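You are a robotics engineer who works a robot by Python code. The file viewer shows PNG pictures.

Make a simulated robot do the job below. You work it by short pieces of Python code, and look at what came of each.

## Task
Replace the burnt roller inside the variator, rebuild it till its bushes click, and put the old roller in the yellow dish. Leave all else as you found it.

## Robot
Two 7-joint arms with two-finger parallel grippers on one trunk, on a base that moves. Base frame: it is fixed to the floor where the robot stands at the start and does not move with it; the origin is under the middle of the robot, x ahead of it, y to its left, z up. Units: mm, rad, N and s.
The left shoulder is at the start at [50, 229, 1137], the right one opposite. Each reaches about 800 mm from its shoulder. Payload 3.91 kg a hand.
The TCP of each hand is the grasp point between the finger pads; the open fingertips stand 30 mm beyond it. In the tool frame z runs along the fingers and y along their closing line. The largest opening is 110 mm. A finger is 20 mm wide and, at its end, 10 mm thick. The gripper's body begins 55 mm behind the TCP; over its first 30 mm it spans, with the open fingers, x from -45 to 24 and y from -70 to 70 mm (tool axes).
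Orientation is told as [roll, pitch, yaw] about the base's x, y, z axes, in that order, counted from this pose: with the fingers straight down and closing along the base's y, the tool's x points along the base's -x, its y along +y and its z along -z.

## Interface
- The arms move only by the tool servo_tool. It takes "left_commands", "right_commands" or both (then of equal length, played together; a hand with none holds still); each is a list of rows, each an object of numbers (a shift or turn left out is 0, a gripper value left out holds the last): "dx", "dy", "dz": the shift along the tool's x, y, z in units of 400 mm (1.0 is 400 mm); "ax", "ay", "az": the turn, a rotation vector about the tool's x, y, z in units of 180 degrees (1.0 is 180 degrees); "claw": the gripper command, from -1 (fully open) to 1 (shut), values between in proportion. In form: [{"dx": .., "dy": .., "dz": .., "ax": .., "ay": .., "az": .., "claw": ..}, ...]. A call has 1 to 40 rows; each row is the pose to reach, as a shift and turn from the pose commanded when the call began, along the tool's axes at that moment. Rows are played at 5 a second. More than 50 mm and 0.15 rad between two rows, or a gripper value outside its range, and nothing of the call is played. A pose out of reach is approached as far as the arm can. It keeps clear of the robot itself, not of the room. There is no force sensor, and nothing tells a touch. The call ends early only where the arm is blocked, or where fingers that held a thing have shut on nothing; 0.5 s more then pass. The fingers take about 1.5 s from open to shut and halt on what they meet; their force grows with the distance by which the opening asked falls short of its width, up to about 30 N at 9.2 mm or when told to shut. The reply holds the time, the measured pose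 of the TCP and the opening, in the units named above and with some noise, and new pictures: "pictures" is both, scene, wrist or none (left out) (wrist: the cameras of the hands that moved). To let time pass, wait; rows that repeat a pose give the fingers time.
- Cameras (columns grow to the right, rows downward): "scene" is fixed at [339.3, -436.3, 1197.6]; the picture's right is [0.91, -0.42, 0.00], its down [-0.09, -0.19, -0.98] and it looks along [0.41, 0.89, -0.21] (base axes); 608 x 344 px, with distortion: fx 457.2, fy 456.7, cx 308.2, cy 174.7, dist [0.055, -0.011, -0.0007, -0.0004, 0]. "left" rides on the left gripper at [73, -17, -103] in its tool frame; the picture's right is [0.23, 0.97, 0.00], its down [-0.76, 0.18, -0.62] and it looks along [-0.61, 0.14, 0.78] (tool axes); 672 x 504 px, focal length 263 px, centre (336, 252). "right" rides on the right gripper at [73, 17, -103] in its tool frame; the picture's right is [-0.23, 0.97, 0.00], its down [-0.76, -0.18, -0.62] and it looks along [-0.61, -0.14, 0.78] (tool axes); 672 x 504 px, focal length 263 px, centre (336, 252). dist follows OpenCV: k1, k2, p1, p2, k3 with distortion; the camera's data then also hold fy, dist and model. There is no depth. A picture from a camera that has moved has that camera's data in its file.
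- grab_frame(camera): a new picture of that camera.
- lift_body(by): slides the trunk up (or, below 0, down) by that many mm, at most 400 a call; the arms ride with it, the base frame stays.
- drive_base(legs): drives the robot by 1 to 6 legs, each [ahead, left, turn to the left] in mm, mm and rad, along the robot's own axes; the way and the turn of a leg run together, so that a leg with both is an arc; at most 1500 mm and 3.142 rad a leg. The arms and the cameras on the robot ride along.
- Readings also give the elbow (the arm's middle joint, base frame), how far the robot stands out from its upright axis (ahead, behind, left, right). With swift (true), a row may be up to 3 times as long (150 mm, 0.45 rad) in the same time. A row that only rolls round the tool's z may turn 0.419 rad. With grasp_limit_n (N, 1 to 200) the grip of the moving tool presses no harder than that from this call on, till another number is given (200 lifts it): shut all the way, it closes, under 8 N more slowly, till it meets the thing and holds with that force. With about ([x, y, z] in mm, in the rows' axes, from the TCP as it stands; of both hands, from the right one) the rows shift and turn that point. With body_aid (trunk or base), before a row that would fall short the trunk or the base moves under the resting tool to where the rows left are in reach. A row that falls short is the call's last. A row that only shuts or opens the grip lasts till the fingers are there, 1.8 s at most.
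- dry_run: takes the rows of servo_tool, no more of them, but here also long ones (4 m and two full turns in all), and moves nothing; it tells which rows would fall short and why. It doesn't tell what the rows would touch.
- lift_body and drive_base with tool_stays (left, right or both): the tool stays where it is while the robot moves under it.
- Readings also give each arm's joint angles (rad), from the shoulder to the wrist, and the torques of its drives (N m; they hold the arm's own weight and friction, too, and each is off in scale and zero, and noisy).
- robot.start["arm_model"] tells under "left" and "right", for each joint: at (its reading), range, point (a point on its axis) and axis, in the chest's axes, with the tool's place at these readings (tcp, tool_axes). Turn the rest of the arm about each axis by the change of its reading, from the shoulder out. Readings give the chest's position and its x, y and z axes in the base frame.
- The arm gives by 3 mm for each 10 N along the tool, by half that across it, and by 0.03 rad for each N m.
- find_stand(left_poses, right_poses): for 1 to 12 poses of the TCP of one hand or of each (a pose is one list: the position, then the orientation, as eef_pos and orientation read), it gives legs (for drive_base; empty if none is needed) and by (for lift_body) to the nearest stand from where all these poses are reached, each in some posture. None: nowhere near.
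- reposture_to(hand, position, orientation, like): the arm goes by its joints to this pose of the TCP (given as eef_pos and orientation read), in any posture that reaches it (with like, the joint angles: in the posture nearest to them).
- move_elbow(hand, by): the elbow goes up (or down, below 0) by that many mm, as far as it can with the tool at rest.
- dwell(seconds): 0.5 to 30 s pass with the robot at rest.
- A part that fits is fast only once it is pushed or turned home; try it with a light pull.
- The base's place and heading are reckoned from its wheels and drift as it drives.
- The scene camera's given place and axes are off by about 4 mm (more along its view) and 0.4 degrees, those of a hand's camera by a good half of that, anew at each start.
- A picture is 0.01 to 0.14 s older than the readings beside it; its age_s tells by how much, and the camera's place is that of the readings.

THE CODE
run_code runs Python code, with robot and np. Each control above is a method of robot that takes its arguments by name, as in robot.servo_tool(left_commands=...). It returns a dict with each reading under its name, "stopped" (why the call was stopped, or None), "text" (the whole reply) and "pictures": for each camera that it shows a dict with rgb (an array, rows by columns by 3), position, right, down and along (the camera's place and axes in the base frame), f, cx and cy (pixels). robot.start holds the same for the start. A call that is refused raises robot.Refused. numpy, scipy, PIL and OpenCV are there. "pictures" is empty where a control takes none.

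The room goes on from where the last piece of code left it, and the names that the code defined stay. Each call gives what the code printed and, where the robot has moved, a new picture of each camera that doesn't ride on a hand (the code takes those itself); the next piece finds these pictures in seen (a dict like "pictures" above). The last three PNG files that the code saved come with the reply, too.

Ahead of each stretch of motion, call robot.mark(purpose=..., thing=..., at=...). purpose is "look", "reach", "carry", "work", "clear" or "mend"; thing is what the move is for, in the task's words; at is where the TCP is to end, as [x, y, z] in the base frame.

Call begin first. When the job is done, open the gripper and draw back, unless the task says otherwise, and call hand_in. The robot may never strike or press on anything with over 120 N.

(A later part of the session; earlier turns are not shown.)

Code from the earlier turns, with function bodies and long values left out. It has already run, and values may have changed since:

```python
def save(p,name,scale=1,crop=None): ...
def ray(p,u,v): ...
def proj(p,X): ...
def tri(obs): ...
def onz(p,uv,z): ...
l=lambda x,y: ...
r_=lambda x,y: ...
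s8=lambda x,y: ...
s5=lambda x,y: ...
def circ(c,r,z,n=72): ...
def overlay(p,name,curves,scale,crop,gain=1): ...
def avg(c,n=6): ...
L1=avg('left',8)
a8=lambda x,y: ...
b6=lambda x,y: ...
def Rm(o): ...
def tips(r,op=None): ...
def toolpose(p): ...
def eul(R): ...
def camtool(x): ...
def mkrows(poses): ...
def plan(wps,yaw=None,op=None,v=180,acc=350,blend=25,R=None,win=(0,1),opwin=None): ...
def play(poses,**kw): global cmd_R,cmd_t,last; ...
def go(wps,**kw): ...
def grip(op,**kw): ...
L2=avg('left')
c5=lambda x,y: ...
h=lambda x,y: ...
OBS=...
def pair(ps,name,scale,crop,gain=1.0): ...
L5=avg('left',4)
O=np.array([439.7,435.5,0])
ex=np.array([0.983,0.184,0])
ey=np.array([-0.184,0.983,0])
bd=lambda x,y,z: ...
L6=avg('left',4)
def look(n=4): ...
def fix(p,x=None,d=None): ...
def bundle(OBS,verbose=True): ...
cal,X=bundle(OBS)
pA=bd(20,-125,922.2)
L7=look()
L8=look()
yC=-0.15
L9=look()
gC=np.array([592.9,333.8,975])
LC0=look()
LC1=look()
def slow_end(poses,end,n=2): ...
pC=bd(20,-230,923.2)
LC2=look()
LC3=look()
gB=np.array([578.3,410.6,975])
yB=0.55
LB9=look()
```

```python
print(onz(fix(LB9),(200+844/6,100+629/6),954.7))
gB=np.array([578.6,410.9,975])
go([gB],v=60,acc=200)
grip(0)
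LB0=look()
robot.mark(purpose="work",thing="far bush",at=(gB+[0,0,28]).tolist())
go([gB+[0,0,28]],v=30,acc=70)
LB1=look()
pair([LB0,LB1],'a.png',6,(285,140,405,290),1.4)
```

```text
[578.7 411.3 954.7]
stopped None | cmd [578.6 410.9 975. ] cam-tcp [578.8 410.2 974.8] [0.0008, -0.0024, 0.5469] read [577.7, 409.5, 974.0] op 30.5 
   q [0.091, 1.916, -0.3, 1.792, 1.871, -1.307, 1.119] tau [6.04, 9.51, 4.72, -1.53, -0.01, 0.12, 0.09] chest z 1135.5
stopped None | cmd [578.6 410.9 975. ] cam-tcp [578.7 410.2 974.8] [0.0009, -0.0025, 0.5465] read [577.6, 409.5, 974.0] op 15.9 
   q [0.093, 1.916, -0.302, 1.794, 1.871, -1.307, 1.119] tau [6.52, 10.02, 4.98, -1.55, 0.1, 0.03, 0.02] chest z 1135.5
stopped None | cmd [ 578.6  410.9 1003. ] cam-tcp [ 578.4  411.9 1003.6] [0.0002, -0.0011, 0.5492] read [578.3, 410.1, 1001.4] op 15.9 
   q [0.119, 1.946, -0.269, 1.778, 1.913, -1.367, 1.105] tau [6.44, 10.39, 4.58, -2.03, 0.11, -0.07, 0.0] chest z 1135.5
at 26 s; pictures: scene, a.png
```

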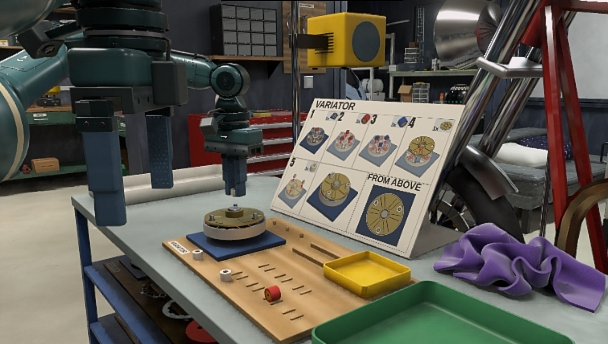

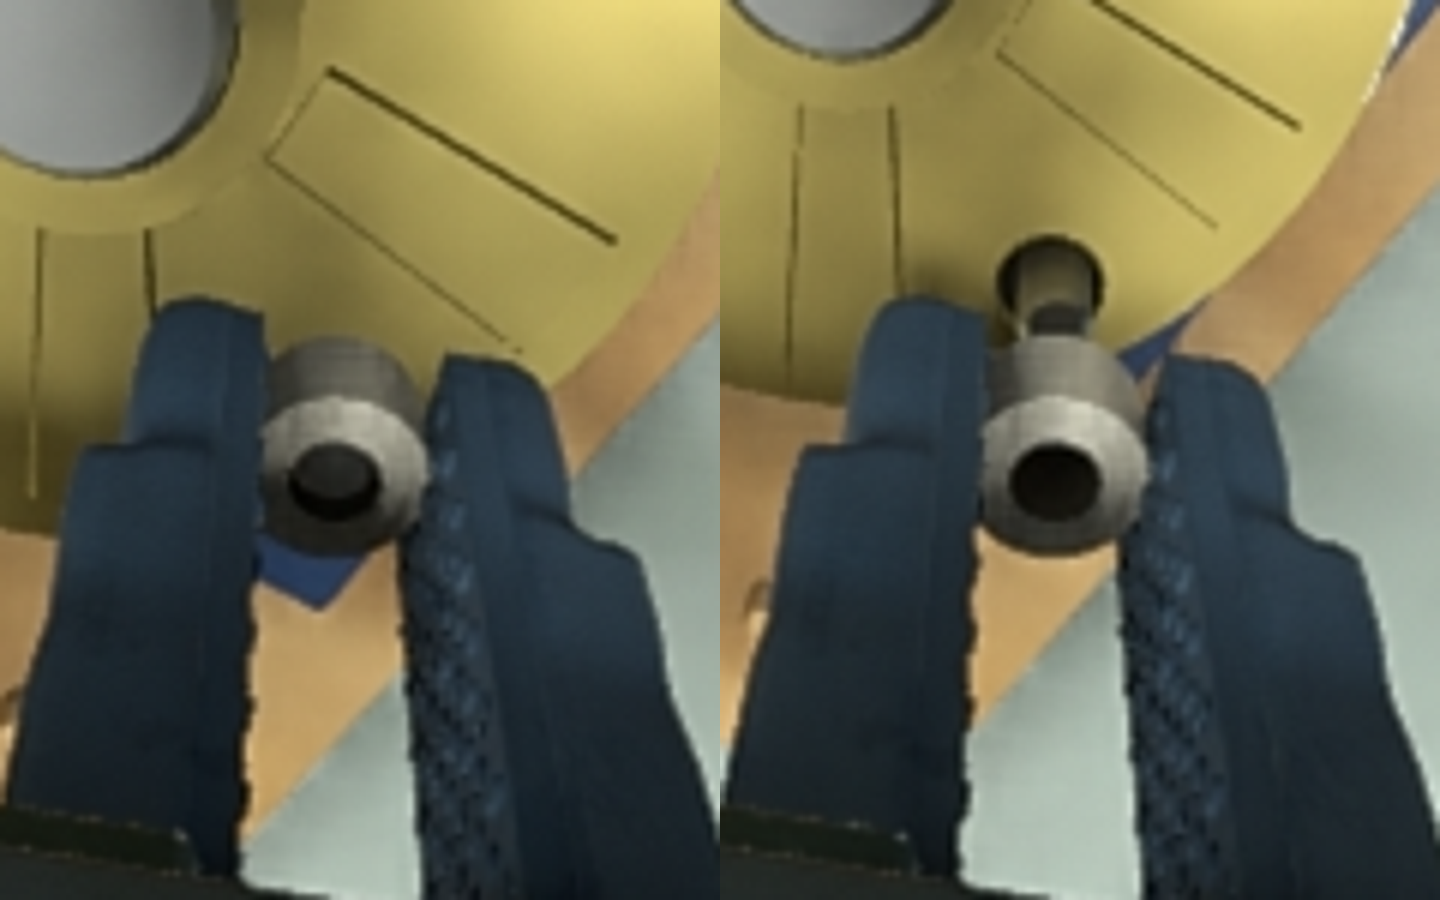

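```python
pB=bd(20,-178,924.6)
robot.mark(purpose="carry",thing="far bush",at=pB.tolist())
play(slow_end(plan([bd(20,-178,1003),pB+[0,0,4]],yaw=0.19,win=(0,0.7),blend=35),pB))
LB2=look()
robot.mark(purpose="clear",thing="far bush",at=pB.tolist())
grip(30)
LB3=look()
gH=np.array([563.6,368.4,974.])
robot.mark(purpose="reach",thing="variator ramp plate",at=gH.tolist())
go([bd(20,-178,1008),gH+[0,0,34],gH+[0,0,20]],op=46,opwin=0.2,blend=30)
LH9=look()
pair([LB1,LB2,LB3],'a.png',5,(300,170,390,260),1.4);save(LH9,'b.png',2)
overlay(fix(LH9),'c.png',[circ(gH,16.5,952),circ(gH,16.5,942),circ(gH,11,957.2),circ(gH,56,942,150)],6,(240,90,440,280),1.3)
```

```text
stopped None | cmd [492.1 264.2 924.6] cam-tcp [491.4 264.  925.1] [0.0048, 0.0015, 0.1897] read [491.4, 262.7, 923.7] op 15.9 
   q [-0.457, 2.066, 0.157, 2.208, 1.754, -1.045, 1.388] tau [7.88, 5.11, 3.57, -1.49, 0.04, 0.04, -0.04] chest z 1135.7
stopped None | cmd [492.1 264.2 924.6] cam-tcp [491.4 264.1 925.1] [0.0045, 0.0015, 0.1899] read [491.4, 262.8, 923.6] op 30.6 
   q [-0.457, 2.065, 0.157, 2.206, 1.754, -1.045, 1.388] tau [7.54, 5.4, 3.78, -1.0, 0.06, -0.04, 0.04] chest z 1135.7
stopped None | cmd [563.6 368.4 994. ] cam-tcp [563.8 369.7 994.2] [0.0038, 0.0018, 0.1882] read [563.0, 368.3, 993.4] op 45.8 
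   q [0.033, 1.895, -0.129, 1.89, 1.854, -1.388, 0.913] tau [6.88, 9.09, 4.47, -1.11, 0.02, 0.1, -0.05] chest z 1135.5
at 31 s; pictures: scene, a.png, b.png, c.png
```

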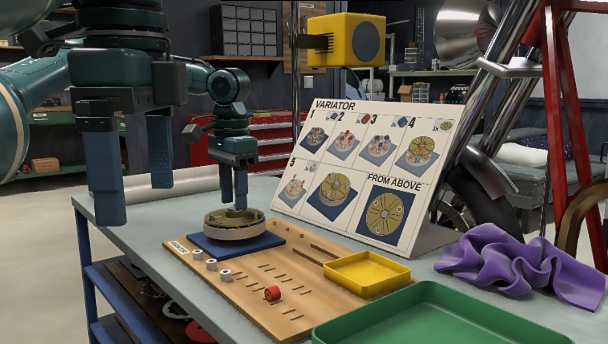

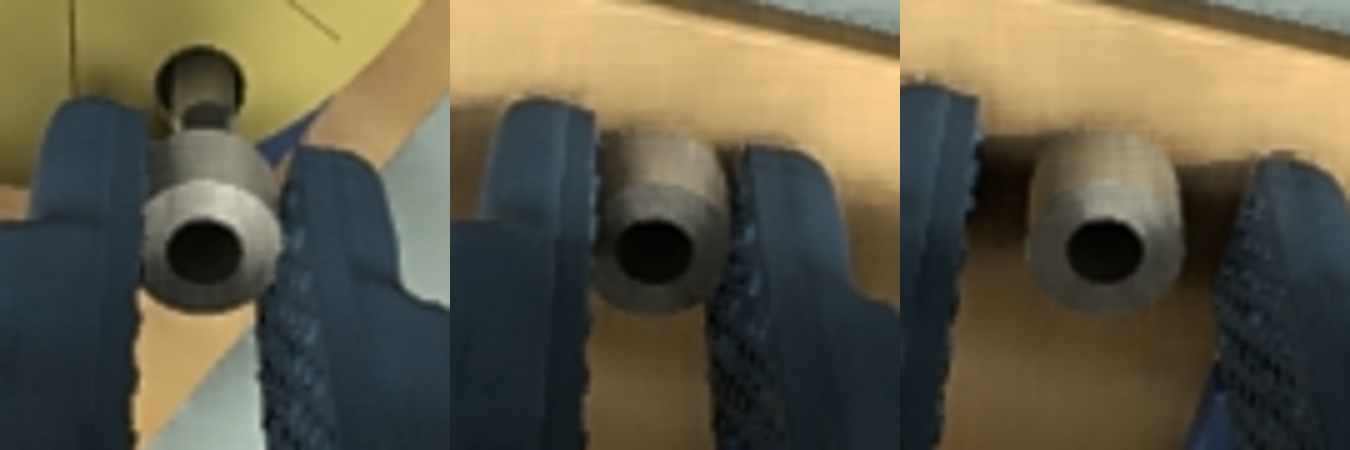

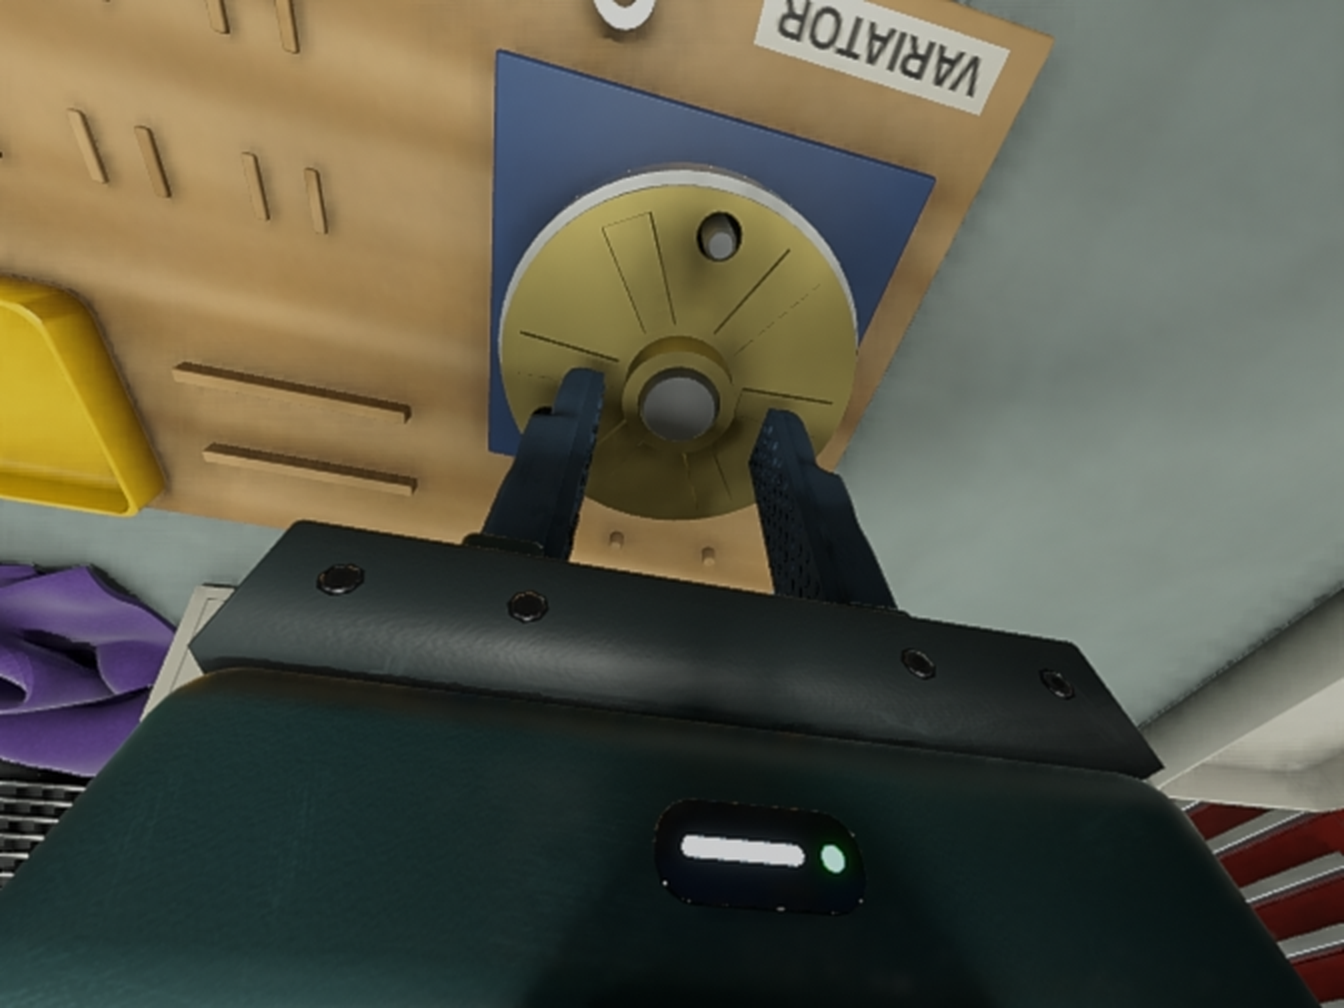

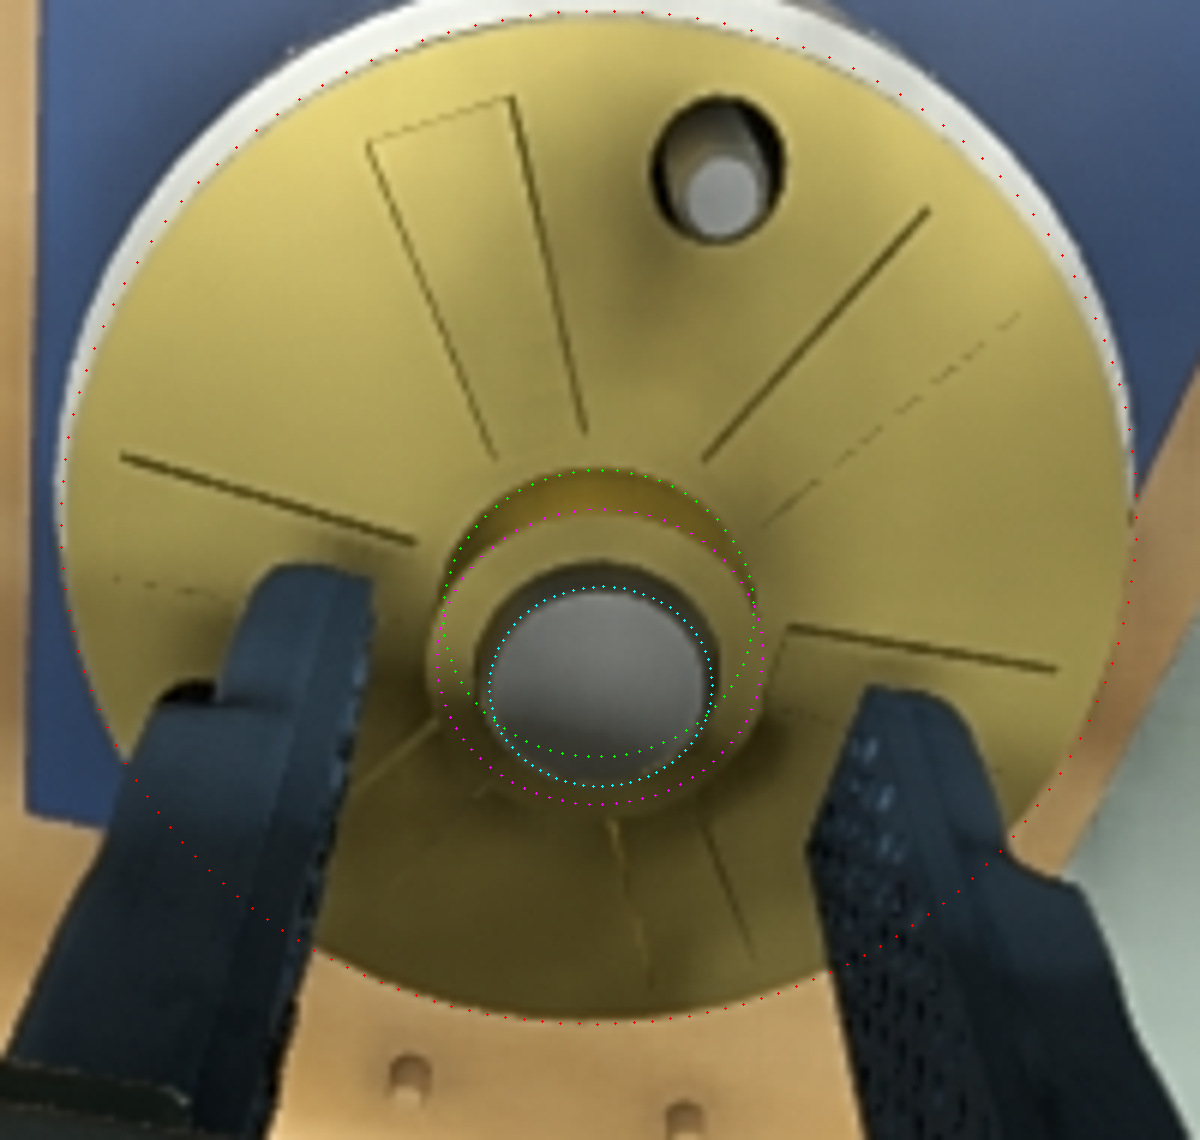

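```python
gH=np.array([563.8,368.2,974.5])
go([gH],v=60,acc=200)
LH00=look()
grip(0)
LH0=look();SH0=avg('scene',4)
robot.mark(purpose="carry",thing="variator ramp plate",at=(gH+[0,0,40]).tolist())
go([gH+[0,0,40]],v=35,acc=70)
LH1=look();SH1=avg('scene',4)
pair([LH0,LH1],'a.png',3,(220,80,460,300),1.3);pair([SH0,SH1],'b.png',9,(195,170,275,250),1.3)
for n,o in dict(r1a=[(LH9,h(408,415)),(LB9,h(249,197)),(L9,h(534,440))],r1b=[(LH9,h(174,376)),(L9,h(342,459)),(L2,h(217,455))],
                r2a=[(LH9,h(414,488)),(LB9,h(235,299))],r2b=[(LH9,h(204,456)),(L9,h(382,526)),(L2,h(240,520))],
                d1=[(LH9,h(132,514)),(L2,h(175,571)),(L5,h(177,570))],d2=[(LH9,h(32,312)),(L9,h(228,432)),(L2,h(98,410))]).items():
    print(n,*tri([(fix(p),uv) for p,uv in o]))
print([onz(fix(L9),h(*q),910) for q in [(16,456),(172,606)]])
```

```text
stopped None | cmd [563.8 368.2 974.5] cam-tcp [563.5 368.5 973.5] [0.0012, 0.0007, 0.1896] read [562.3, 367.1, 974.6] op 45.8 
   q [0.003, 1.871, -0.14, 1.899, 1.817, -1.353, 0.925] tau [5.88, 8.25, 3.99, -1.49, -0.21, 0.03, -0.02] chest z 1135.6
stopped None | cmd [563.8 368.2 974.5] cam-tcp [564.  368.2 975. ] [0.0006, -0.0024, 0.1884] read [562.2, 367.0, 974.5] op 33.2 
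   q [0.01, 1.869, -0.145, 1.901, 1.815, -1.351, 0.925] tau [5.21, 8.83, 4.43, -0.63, 0.13, 0.05, 0.07] chest z 1135.5
stopped None | cmd [ 563.8  368.2 1014.5] cam-tcp [ 564.4  368.5 1014.5] [0.0004, -0.0025, 0.1878] read [563.9, 368.7, 1016.2] op 33.2 
   q [0.056, 1.922, -0.108, 1.878, 1.894, -1.422, 0.899] tau [7.29, 9.97, 5.56, -2.24, 0.18, -0.08, 0.0] chest z 1135.8
r1a [652.4 271.9 883.1] [array([-1.7,  0.2]), array([1.5, 0.2]), array([ 0.7, -0.1])]
r1b [661.9 187.3 895.4] [array([-0.3, -0.4]), array([0.9, 0. ]), array([-0.8,  0.2])]
r2a [689.1 281.9 888.6] [array([-0.7,  0.4]), array([ 1.1, -0.1])]
r2b [700.1 195.7 896.7] [array([-0., -0.]), array([ 0.6, -0.2]), array([-0.6,  0.1])]
d1 [733.8 173.1 911.3] [array([ 0.2, -0.1]), array([-0.1,  0. ]), array([-0.,  0.])]
d2 [642.3 155.  909.6] [array([-1.5, -1.2]), array([1.3, 0.4]), array([-0.1,  0.3])]
[array([661. ,  60.4, 910. ]), array([754.5,  77.9, 910. ])]
at 35 s; pictures: scene, a.png, b.png
```

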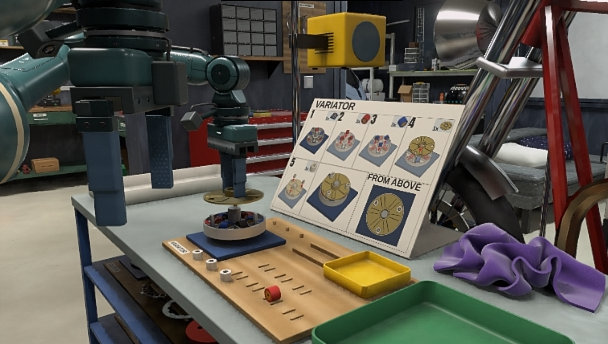

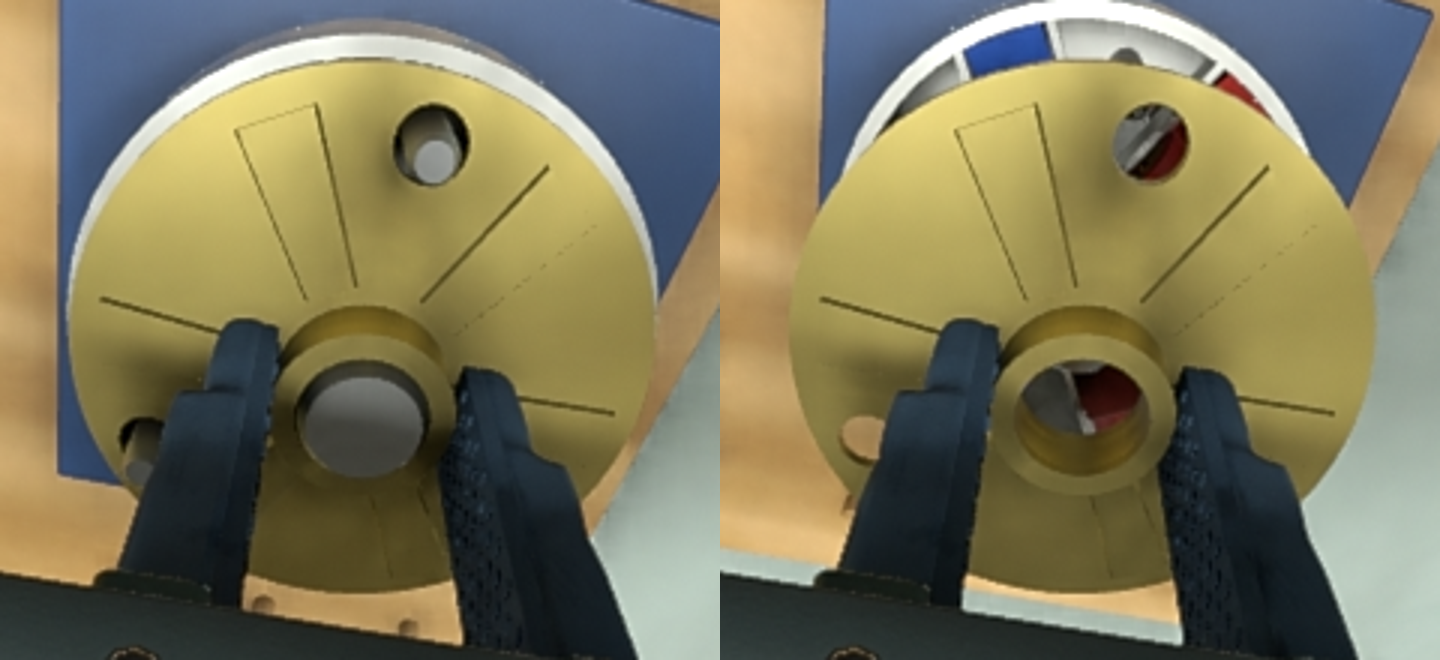

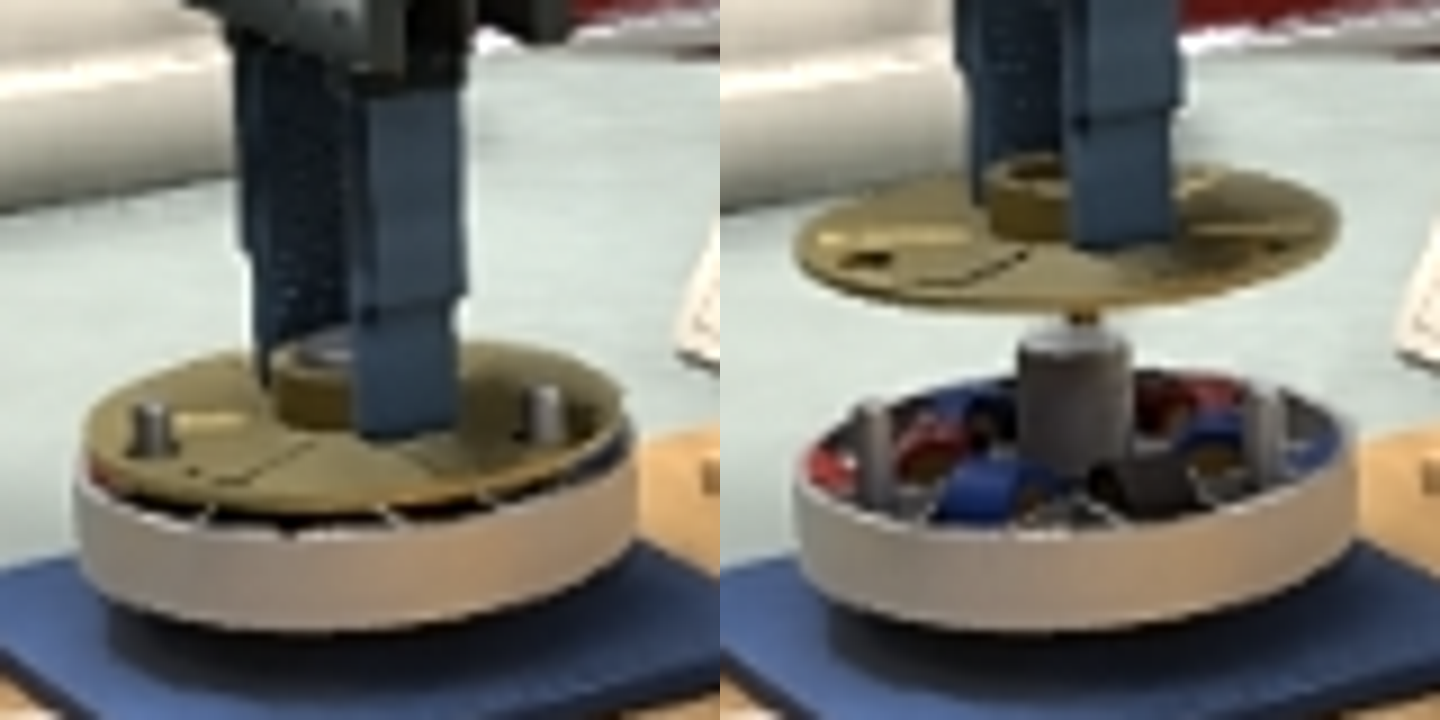

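```python
def tob(P): P=np.array(P)-O; return np.array([P@ex,P@ey,P[2]])
def seg(a,b,n=30): return np.linspace(a,b,n)
def box(x0,x1,y0,y1,z): return np.vstack([seg(bd(x0,y0,z),bd(x1,y0,z),6),seg(bd(x1,y0,z),bd(x1,y1,z)),seg(bd(x1,y1,z),bd(x0,y1,z),6),seg(bd(x0,y1,z),bd(x0,y0,z))])
print(tob([661.9,187.3,896]),tob([700.1,195.7,896]))
cv_=[box(170,174,-285,-195,897),box(170,174,-285,-195,891),box(210,214,-285,-195,897),box(210,214,-285,-195,891)]
overlay(fix(LH9),'a.png',cv_,9,(75,170,220,260),1.2)
overlay(fix(LB9),'b.png',cv_,7,(0,10,150,165),1.2)
```

```text
[ 172.8 -284.9  896. ] [ 211.9 -283.6  896. ]
at 35 s; pictures: a.png, b.png
```

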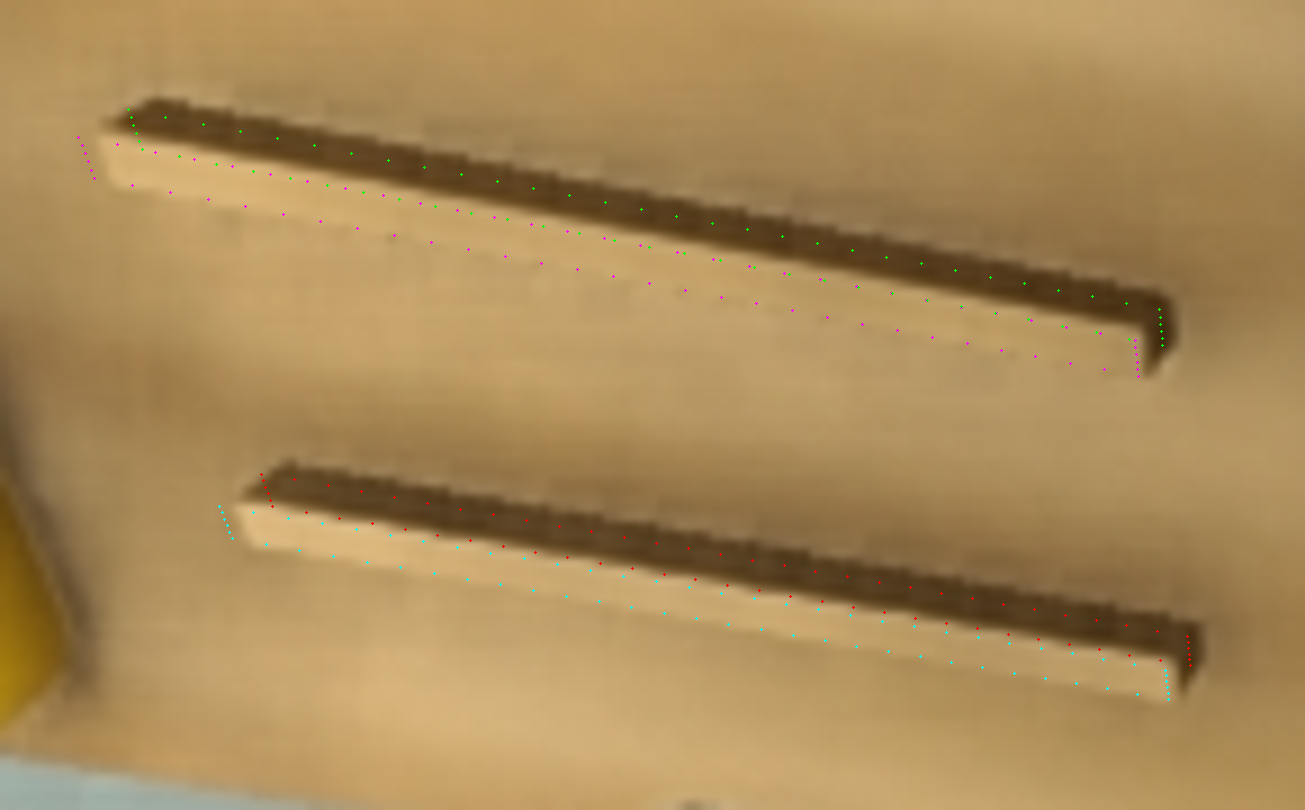

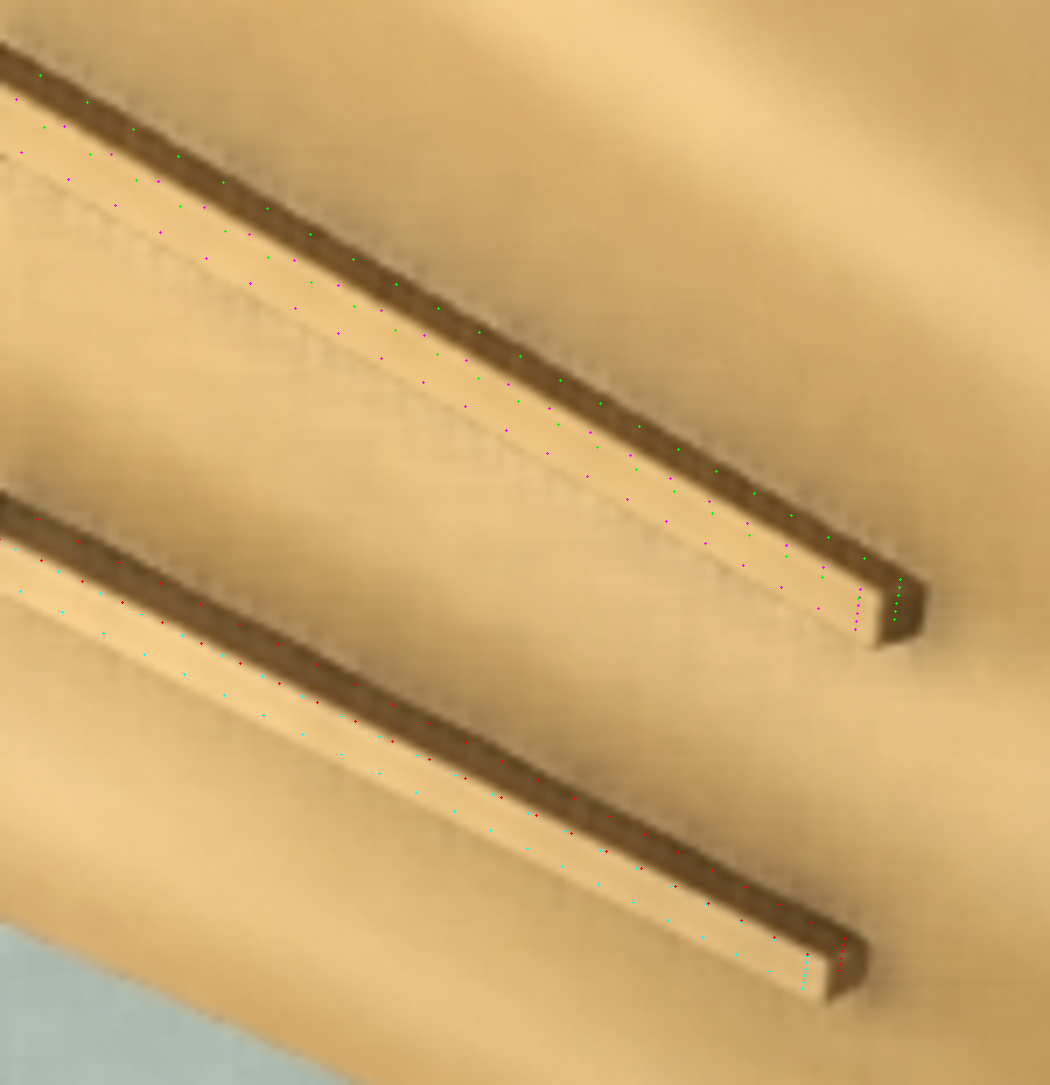

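```python
pH=bd(191.5,-237,933.3)
robot.mark(purpose="carry",thing="variator ramp plate",at=pH.tolist())
pp=slow_end(plan([bd(191.5,-237,1012),pH+[0,0,5]],v=160,acc=300,blend=35),pH,3)
print(robot.dry_run(left_commands=mkrows(pp))['text'])
play(pp)
LH2=look();SH2=avg('scene',4)
pair([LH1,LH2],'a.png',3,(220,80,460,300),1.3);save(SH2,'b.png',10,(270,210,380,285))
```

```text
every row is in reach
stopped None | cmd [671.6 237.8 933.3] cam-tcp [671.3 236.8 932.8] [-0.0024, -0.001, 0.1891] read [670.8, 235.4, 932.5] op 33.2 
   q [-0.953, 2.354, 0.476, 1.412, 2.155, -1.087, 0.881] tau [14.05, 2.87, 4.33, -3.22, 0.17, 0.02, 0.02] chest z 1135.8
at 38 s; pictures: scene, a.png, b.png
```

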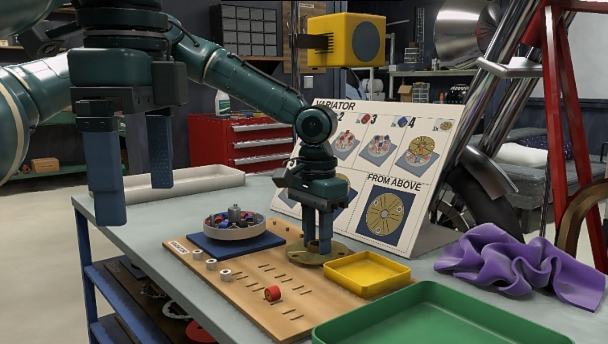

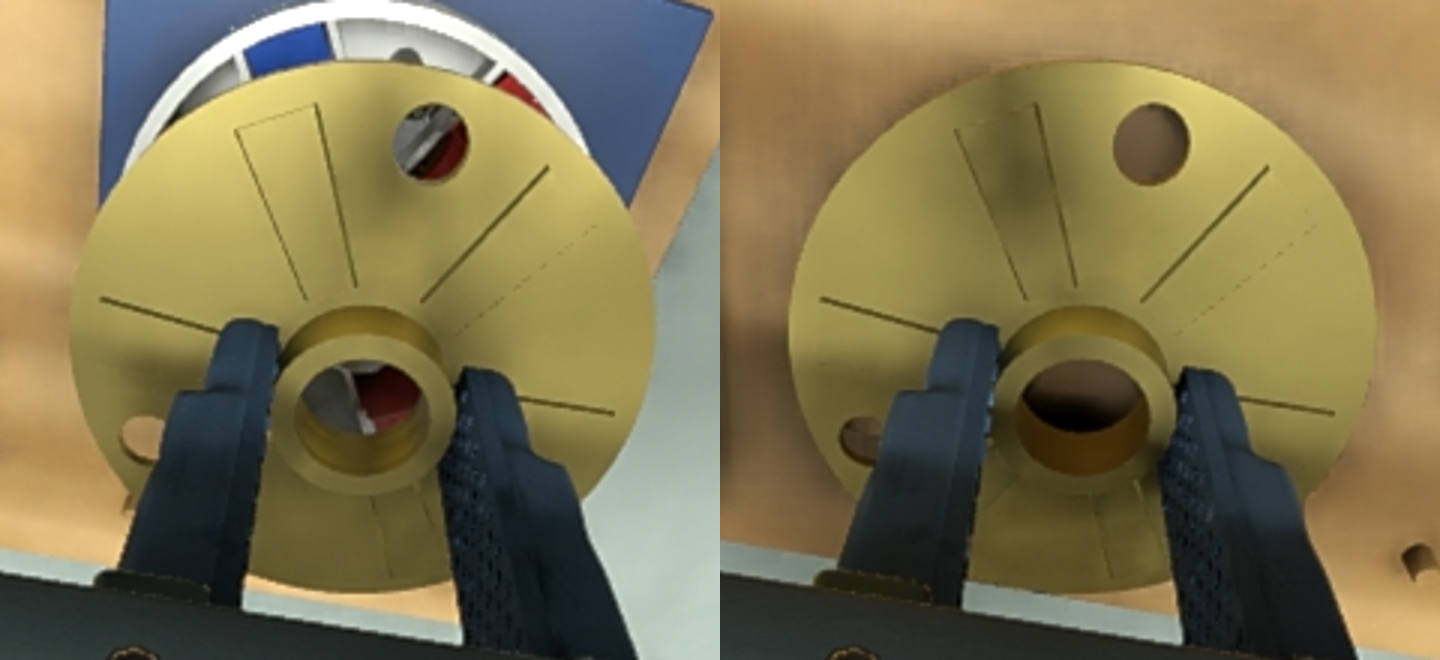

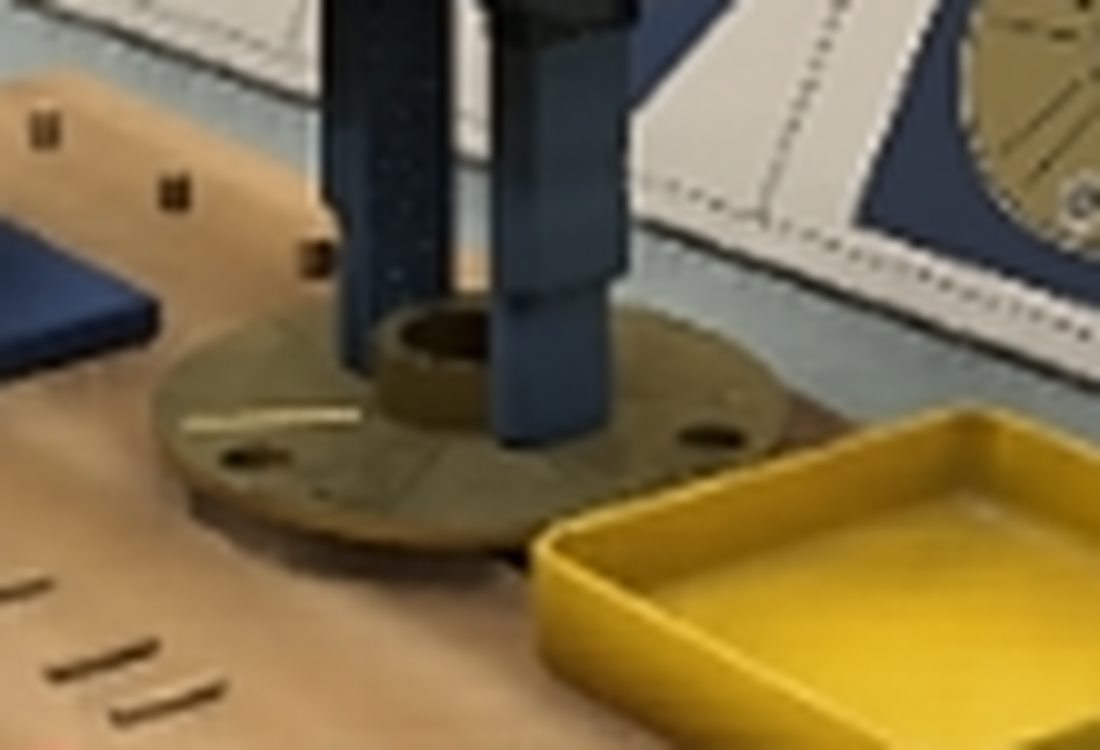

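```python
robot.mark(purpose="clear",thing="variator ramp plate",at=pH.tolist())
grip(46)
LH3=look();SH3=avg('scene',12)
pair([LH2,LH3],'a.png',3,(220,80,460,300),1.3);pair([SH3],'b.png',16,(195,195,275,250),1.7)
```

```text
stopped None | cmd [671.6 237.8 933.3] cam-tcp [671.5 236.7 932.8] [-0.0028, -0.0013, 0.19] read [671.0, 235.2, 932.6] op 45.5 
   q [-0.955, 2.356, 0.476, 1.41, 2.155, -1.087, 0.881] tau [13.27, 3.24, 3.73, -2.64, 0.07, -0.06, 0.06] chest z 1135.8
at 38 s; pictures: scene, a.png, b.png
```

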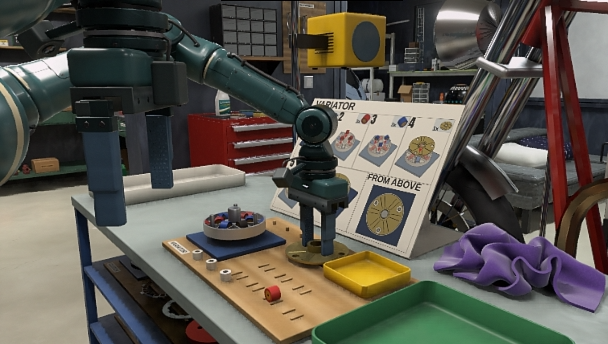

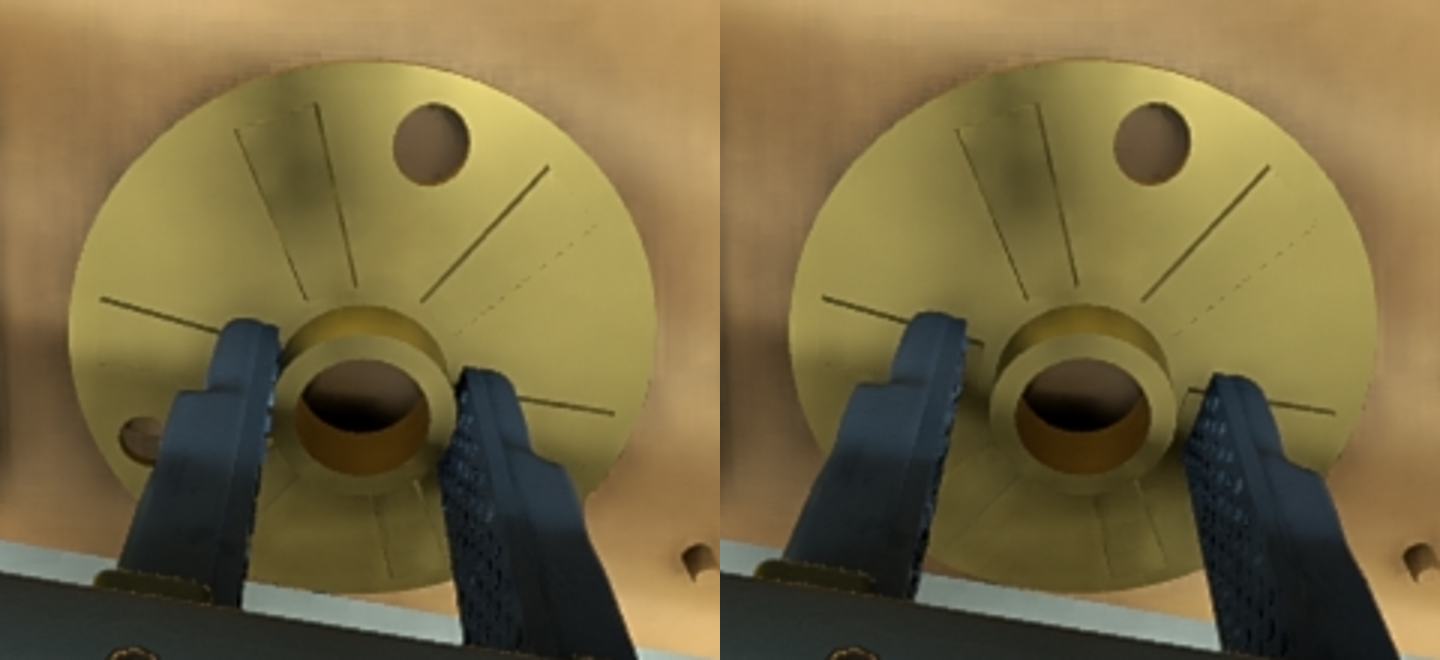

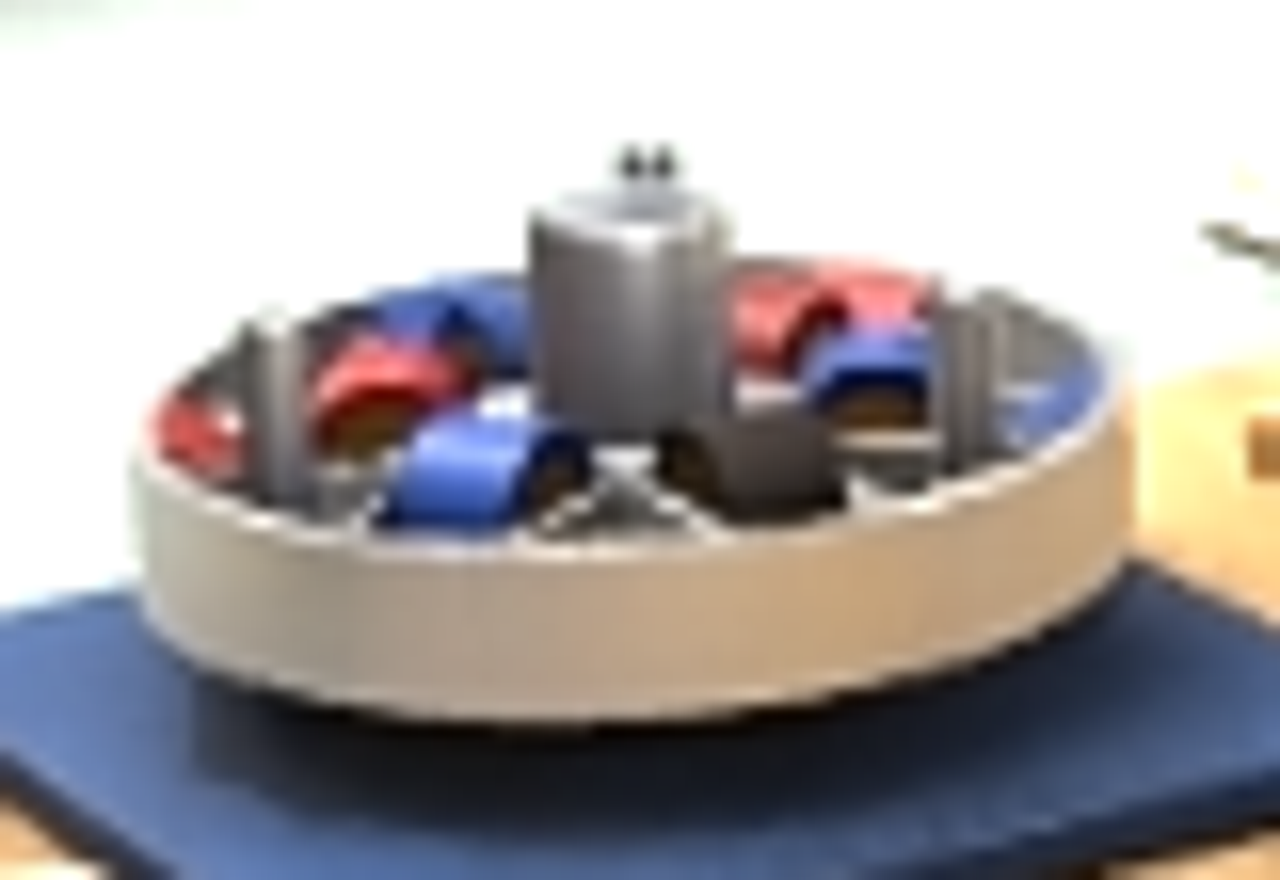

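```python
robot.mark(purpose="reach",thing="burnt roller",at=[569.5,338,960])
go([pH+[0,0,78],[580,328,1005]],yaw=-0.6,op=24,opwin=0.2,win=(0.15,1),blend=30)
LR1=look(6)
save(LR1,'a.png',2)
uv=proj(fix(LR1),[563.6,368.4,930])[0];print(uv)
pair([LR1],'b.png',5,(int(uv[0])-125,max(0,int(uv[1])-125),int(uv[0])+125,int(uv[1])+100),1.2)
```

```text
stopped None | cmd [ 580.  328. 1005.] cam-tcp [ 579.5  328.6 1004.3] [0.0045, 0.0022, -0.6033] read [579.3, 326.9, 1003.4] op 23.5 
   q [-0.344, 1.902, 0.298, 1.841, 1.854, -1.433, 0.211] tau [8.46, 7.52, 4.92, -1.23, 0.01, -0.12, 0.04] chest z 1135.8
[389.  133.8]
at 41 s; pictures: scene, a.png, b.png
```

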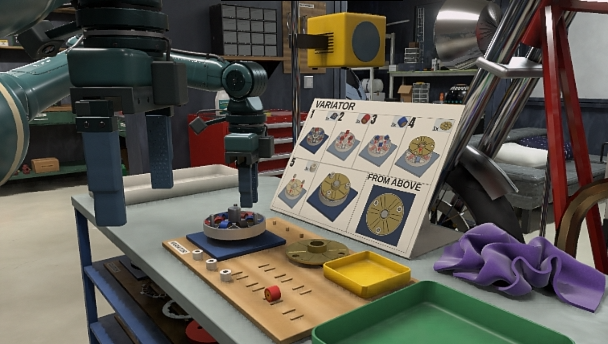

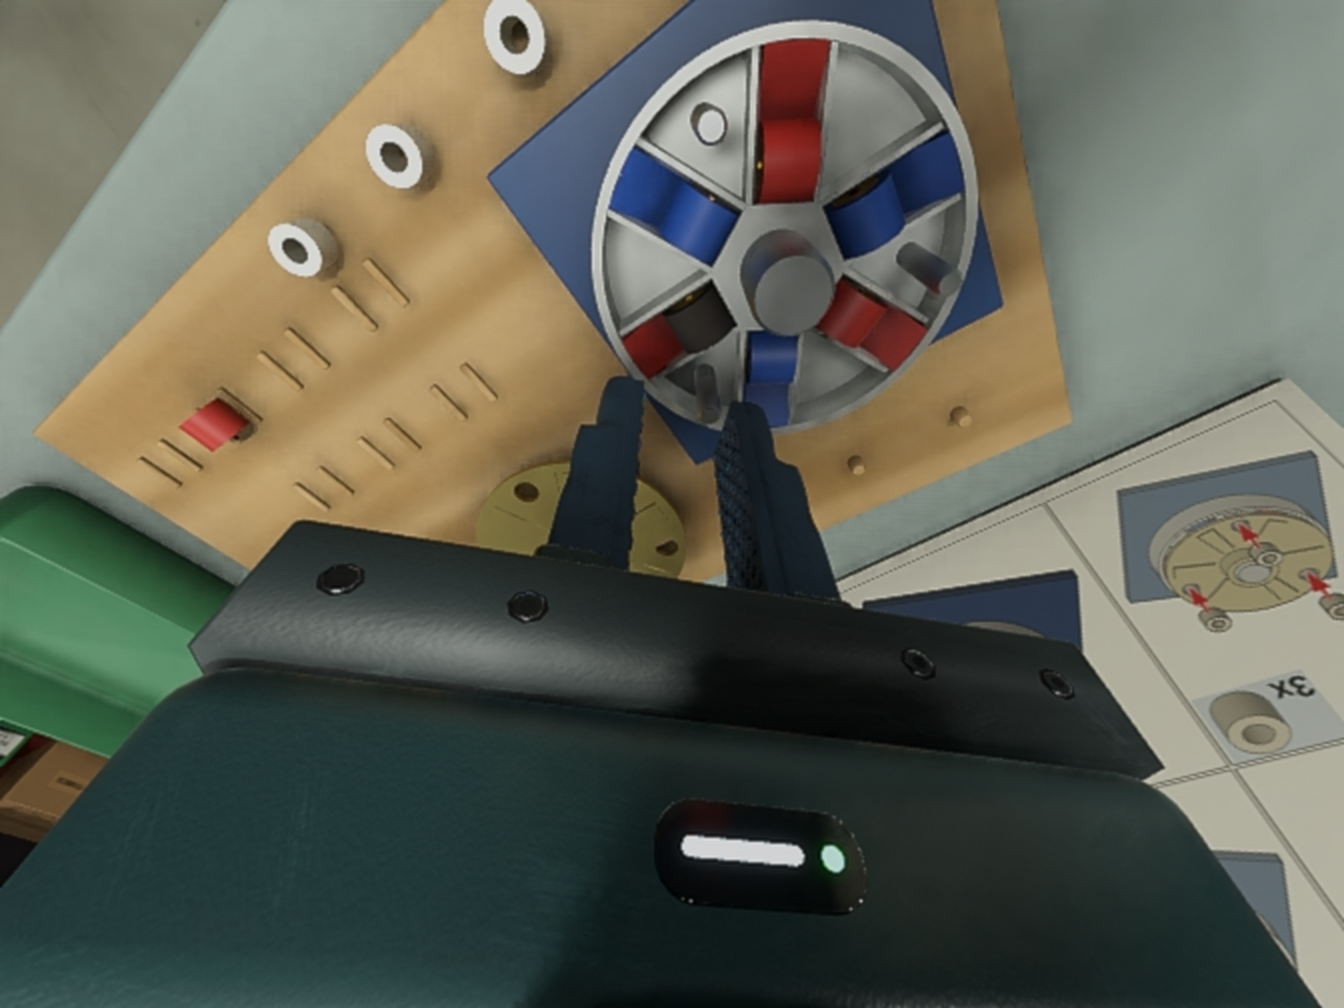

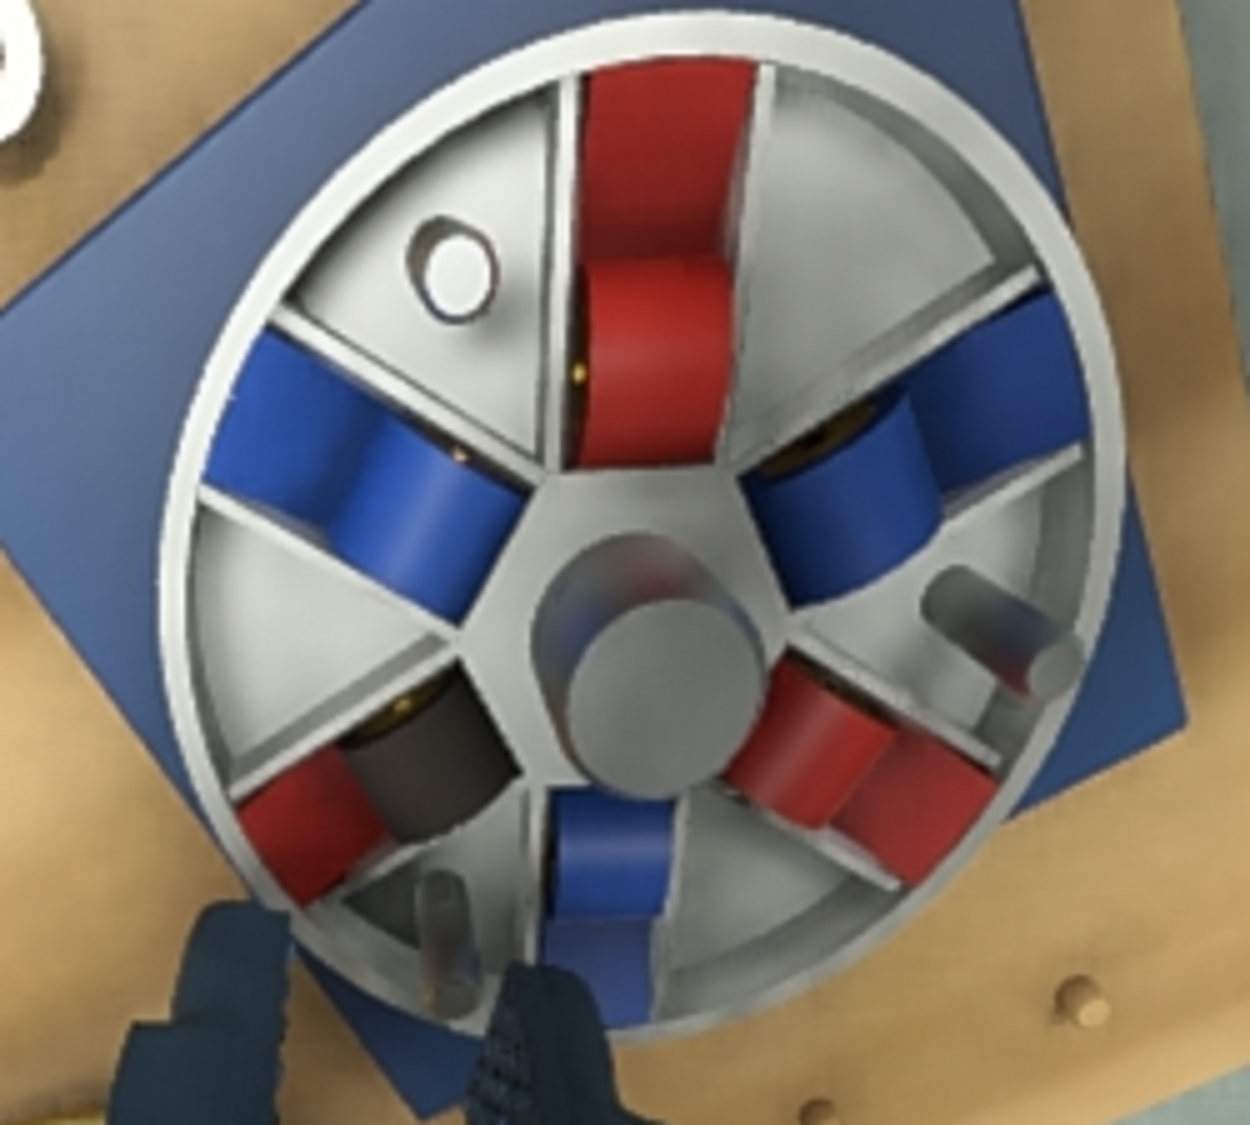

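```python
x0c,y0c=int(uv[0])-125,max(0,int(uv[1])-125)
e5=lambda x,y:(x0c+x/5,y0c+y/5)
OBS['shaft']+=[(LR1,e5(665,699)),(L9,(280+779/6,100+367/6)),(LB9,(200+612/6,100+205/6)),(LH9,(240+596/6,90+688/6))]
OBS['C']+=[(L9,(280+356/6,100+626/6))];OBS['B']+=[(LB9,(200+844/6,100+629/6)),(L9,h(947.5,382))]
OBS['sA']=[(LR1,e5(459,275)),(L9,h(824.5,109.5)),(LB9,h(708,75)),(LH9,(240+722/6,90+197/6))]
OBS['sC']=[(LR1,e5(453,997)),(LB9,(200+79/6,100+159/6))]
OBS['blueNR']+=[(LR1,h(487,178)),(L9,h(534,29)),(LH9,h(497,50))]
OBS['blueFR']+=[(LR1,e5(422,1118)),(LB9,h(355,282)),(LH9,(240+26/6,90+811/6))]
OBS['blueFL']=[(LR1,e5(1188,721)),(LB9,(200+831/6,100+784/6)),(L9,(280+1153/6,100+663/6)),(L1,a8(1167,742)[1])]
OBS['blueNL']+=[(LB9,h(926,153)),(LH9,h(936,179))]
OBS['boardNL']+=[(LB9,h(1064,62)),(LH9,h(1054,39))]
cal,X=bundle(OBS)
```

```text
cal [-0.2032, -2.4249, -0.1276, 0.0001, 0.002, 0.0023] cost 36.71527887011855
 view [ 533.5  378.8 1119.8] [-0.17, 0.07, 0.23]
 view [ 520.7  359.9 1000. ] [0.18, -0.37, -0.15]
 view [520.  359.9 975. ] [0.3, 0.17, 0.41]
 view [ 580.  328. 1005.] [-0.21, 0.12, -0.33]
 view [592.8 334.3 993. ] [0.28, 0.41, -0.6]
 view [578.3 410.6 993. ] [-0.15, -0.44, 0.12]
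 view [563.6 368.4 994. ] [-0.07, 0.2, 0.46]
 view [482.4 316.3 928. ] [0.07, 0.2, -0.07]
 view [ 520.   359.9 1001. ] [-0.23, -0.37, -0.07]
A [519.2 360.  954.9] 0.08
shaft [563.3 368.4 957.6] 0.56
B [578.4 410.7 954.8] 0.23
blueNR [508.3 287.1 899.4] 0.35
blueFR [644.7 313.  898.8] 0.43
blueNL [482.5 423.5 899.8] 0.72
boardNL [439.2 436.  889. ] 0.39
lab1 [446.7 424.6 891. ] 0.67
lab2 [462.5 427.9 891.2] 0.37
lab3 [460.5 351.5 891.2] 0.68
lab4 [476.5 354.7 891. ] 0.25
C [593.1 334.1 954.3] 0.16
sA [519.4 359.8 952.4] 0.39
sC [596.9 333.1 944.7] 0.31
blueFL [619.  449.9 898.6] 0.45
[ 0.6 -0.3  0.1  1.3  0.  -0.1 -0.7  0.9 -0.6 -0.7  0.3 -0.3]
at 41 s; pictures: none, as the robot has not moved
```

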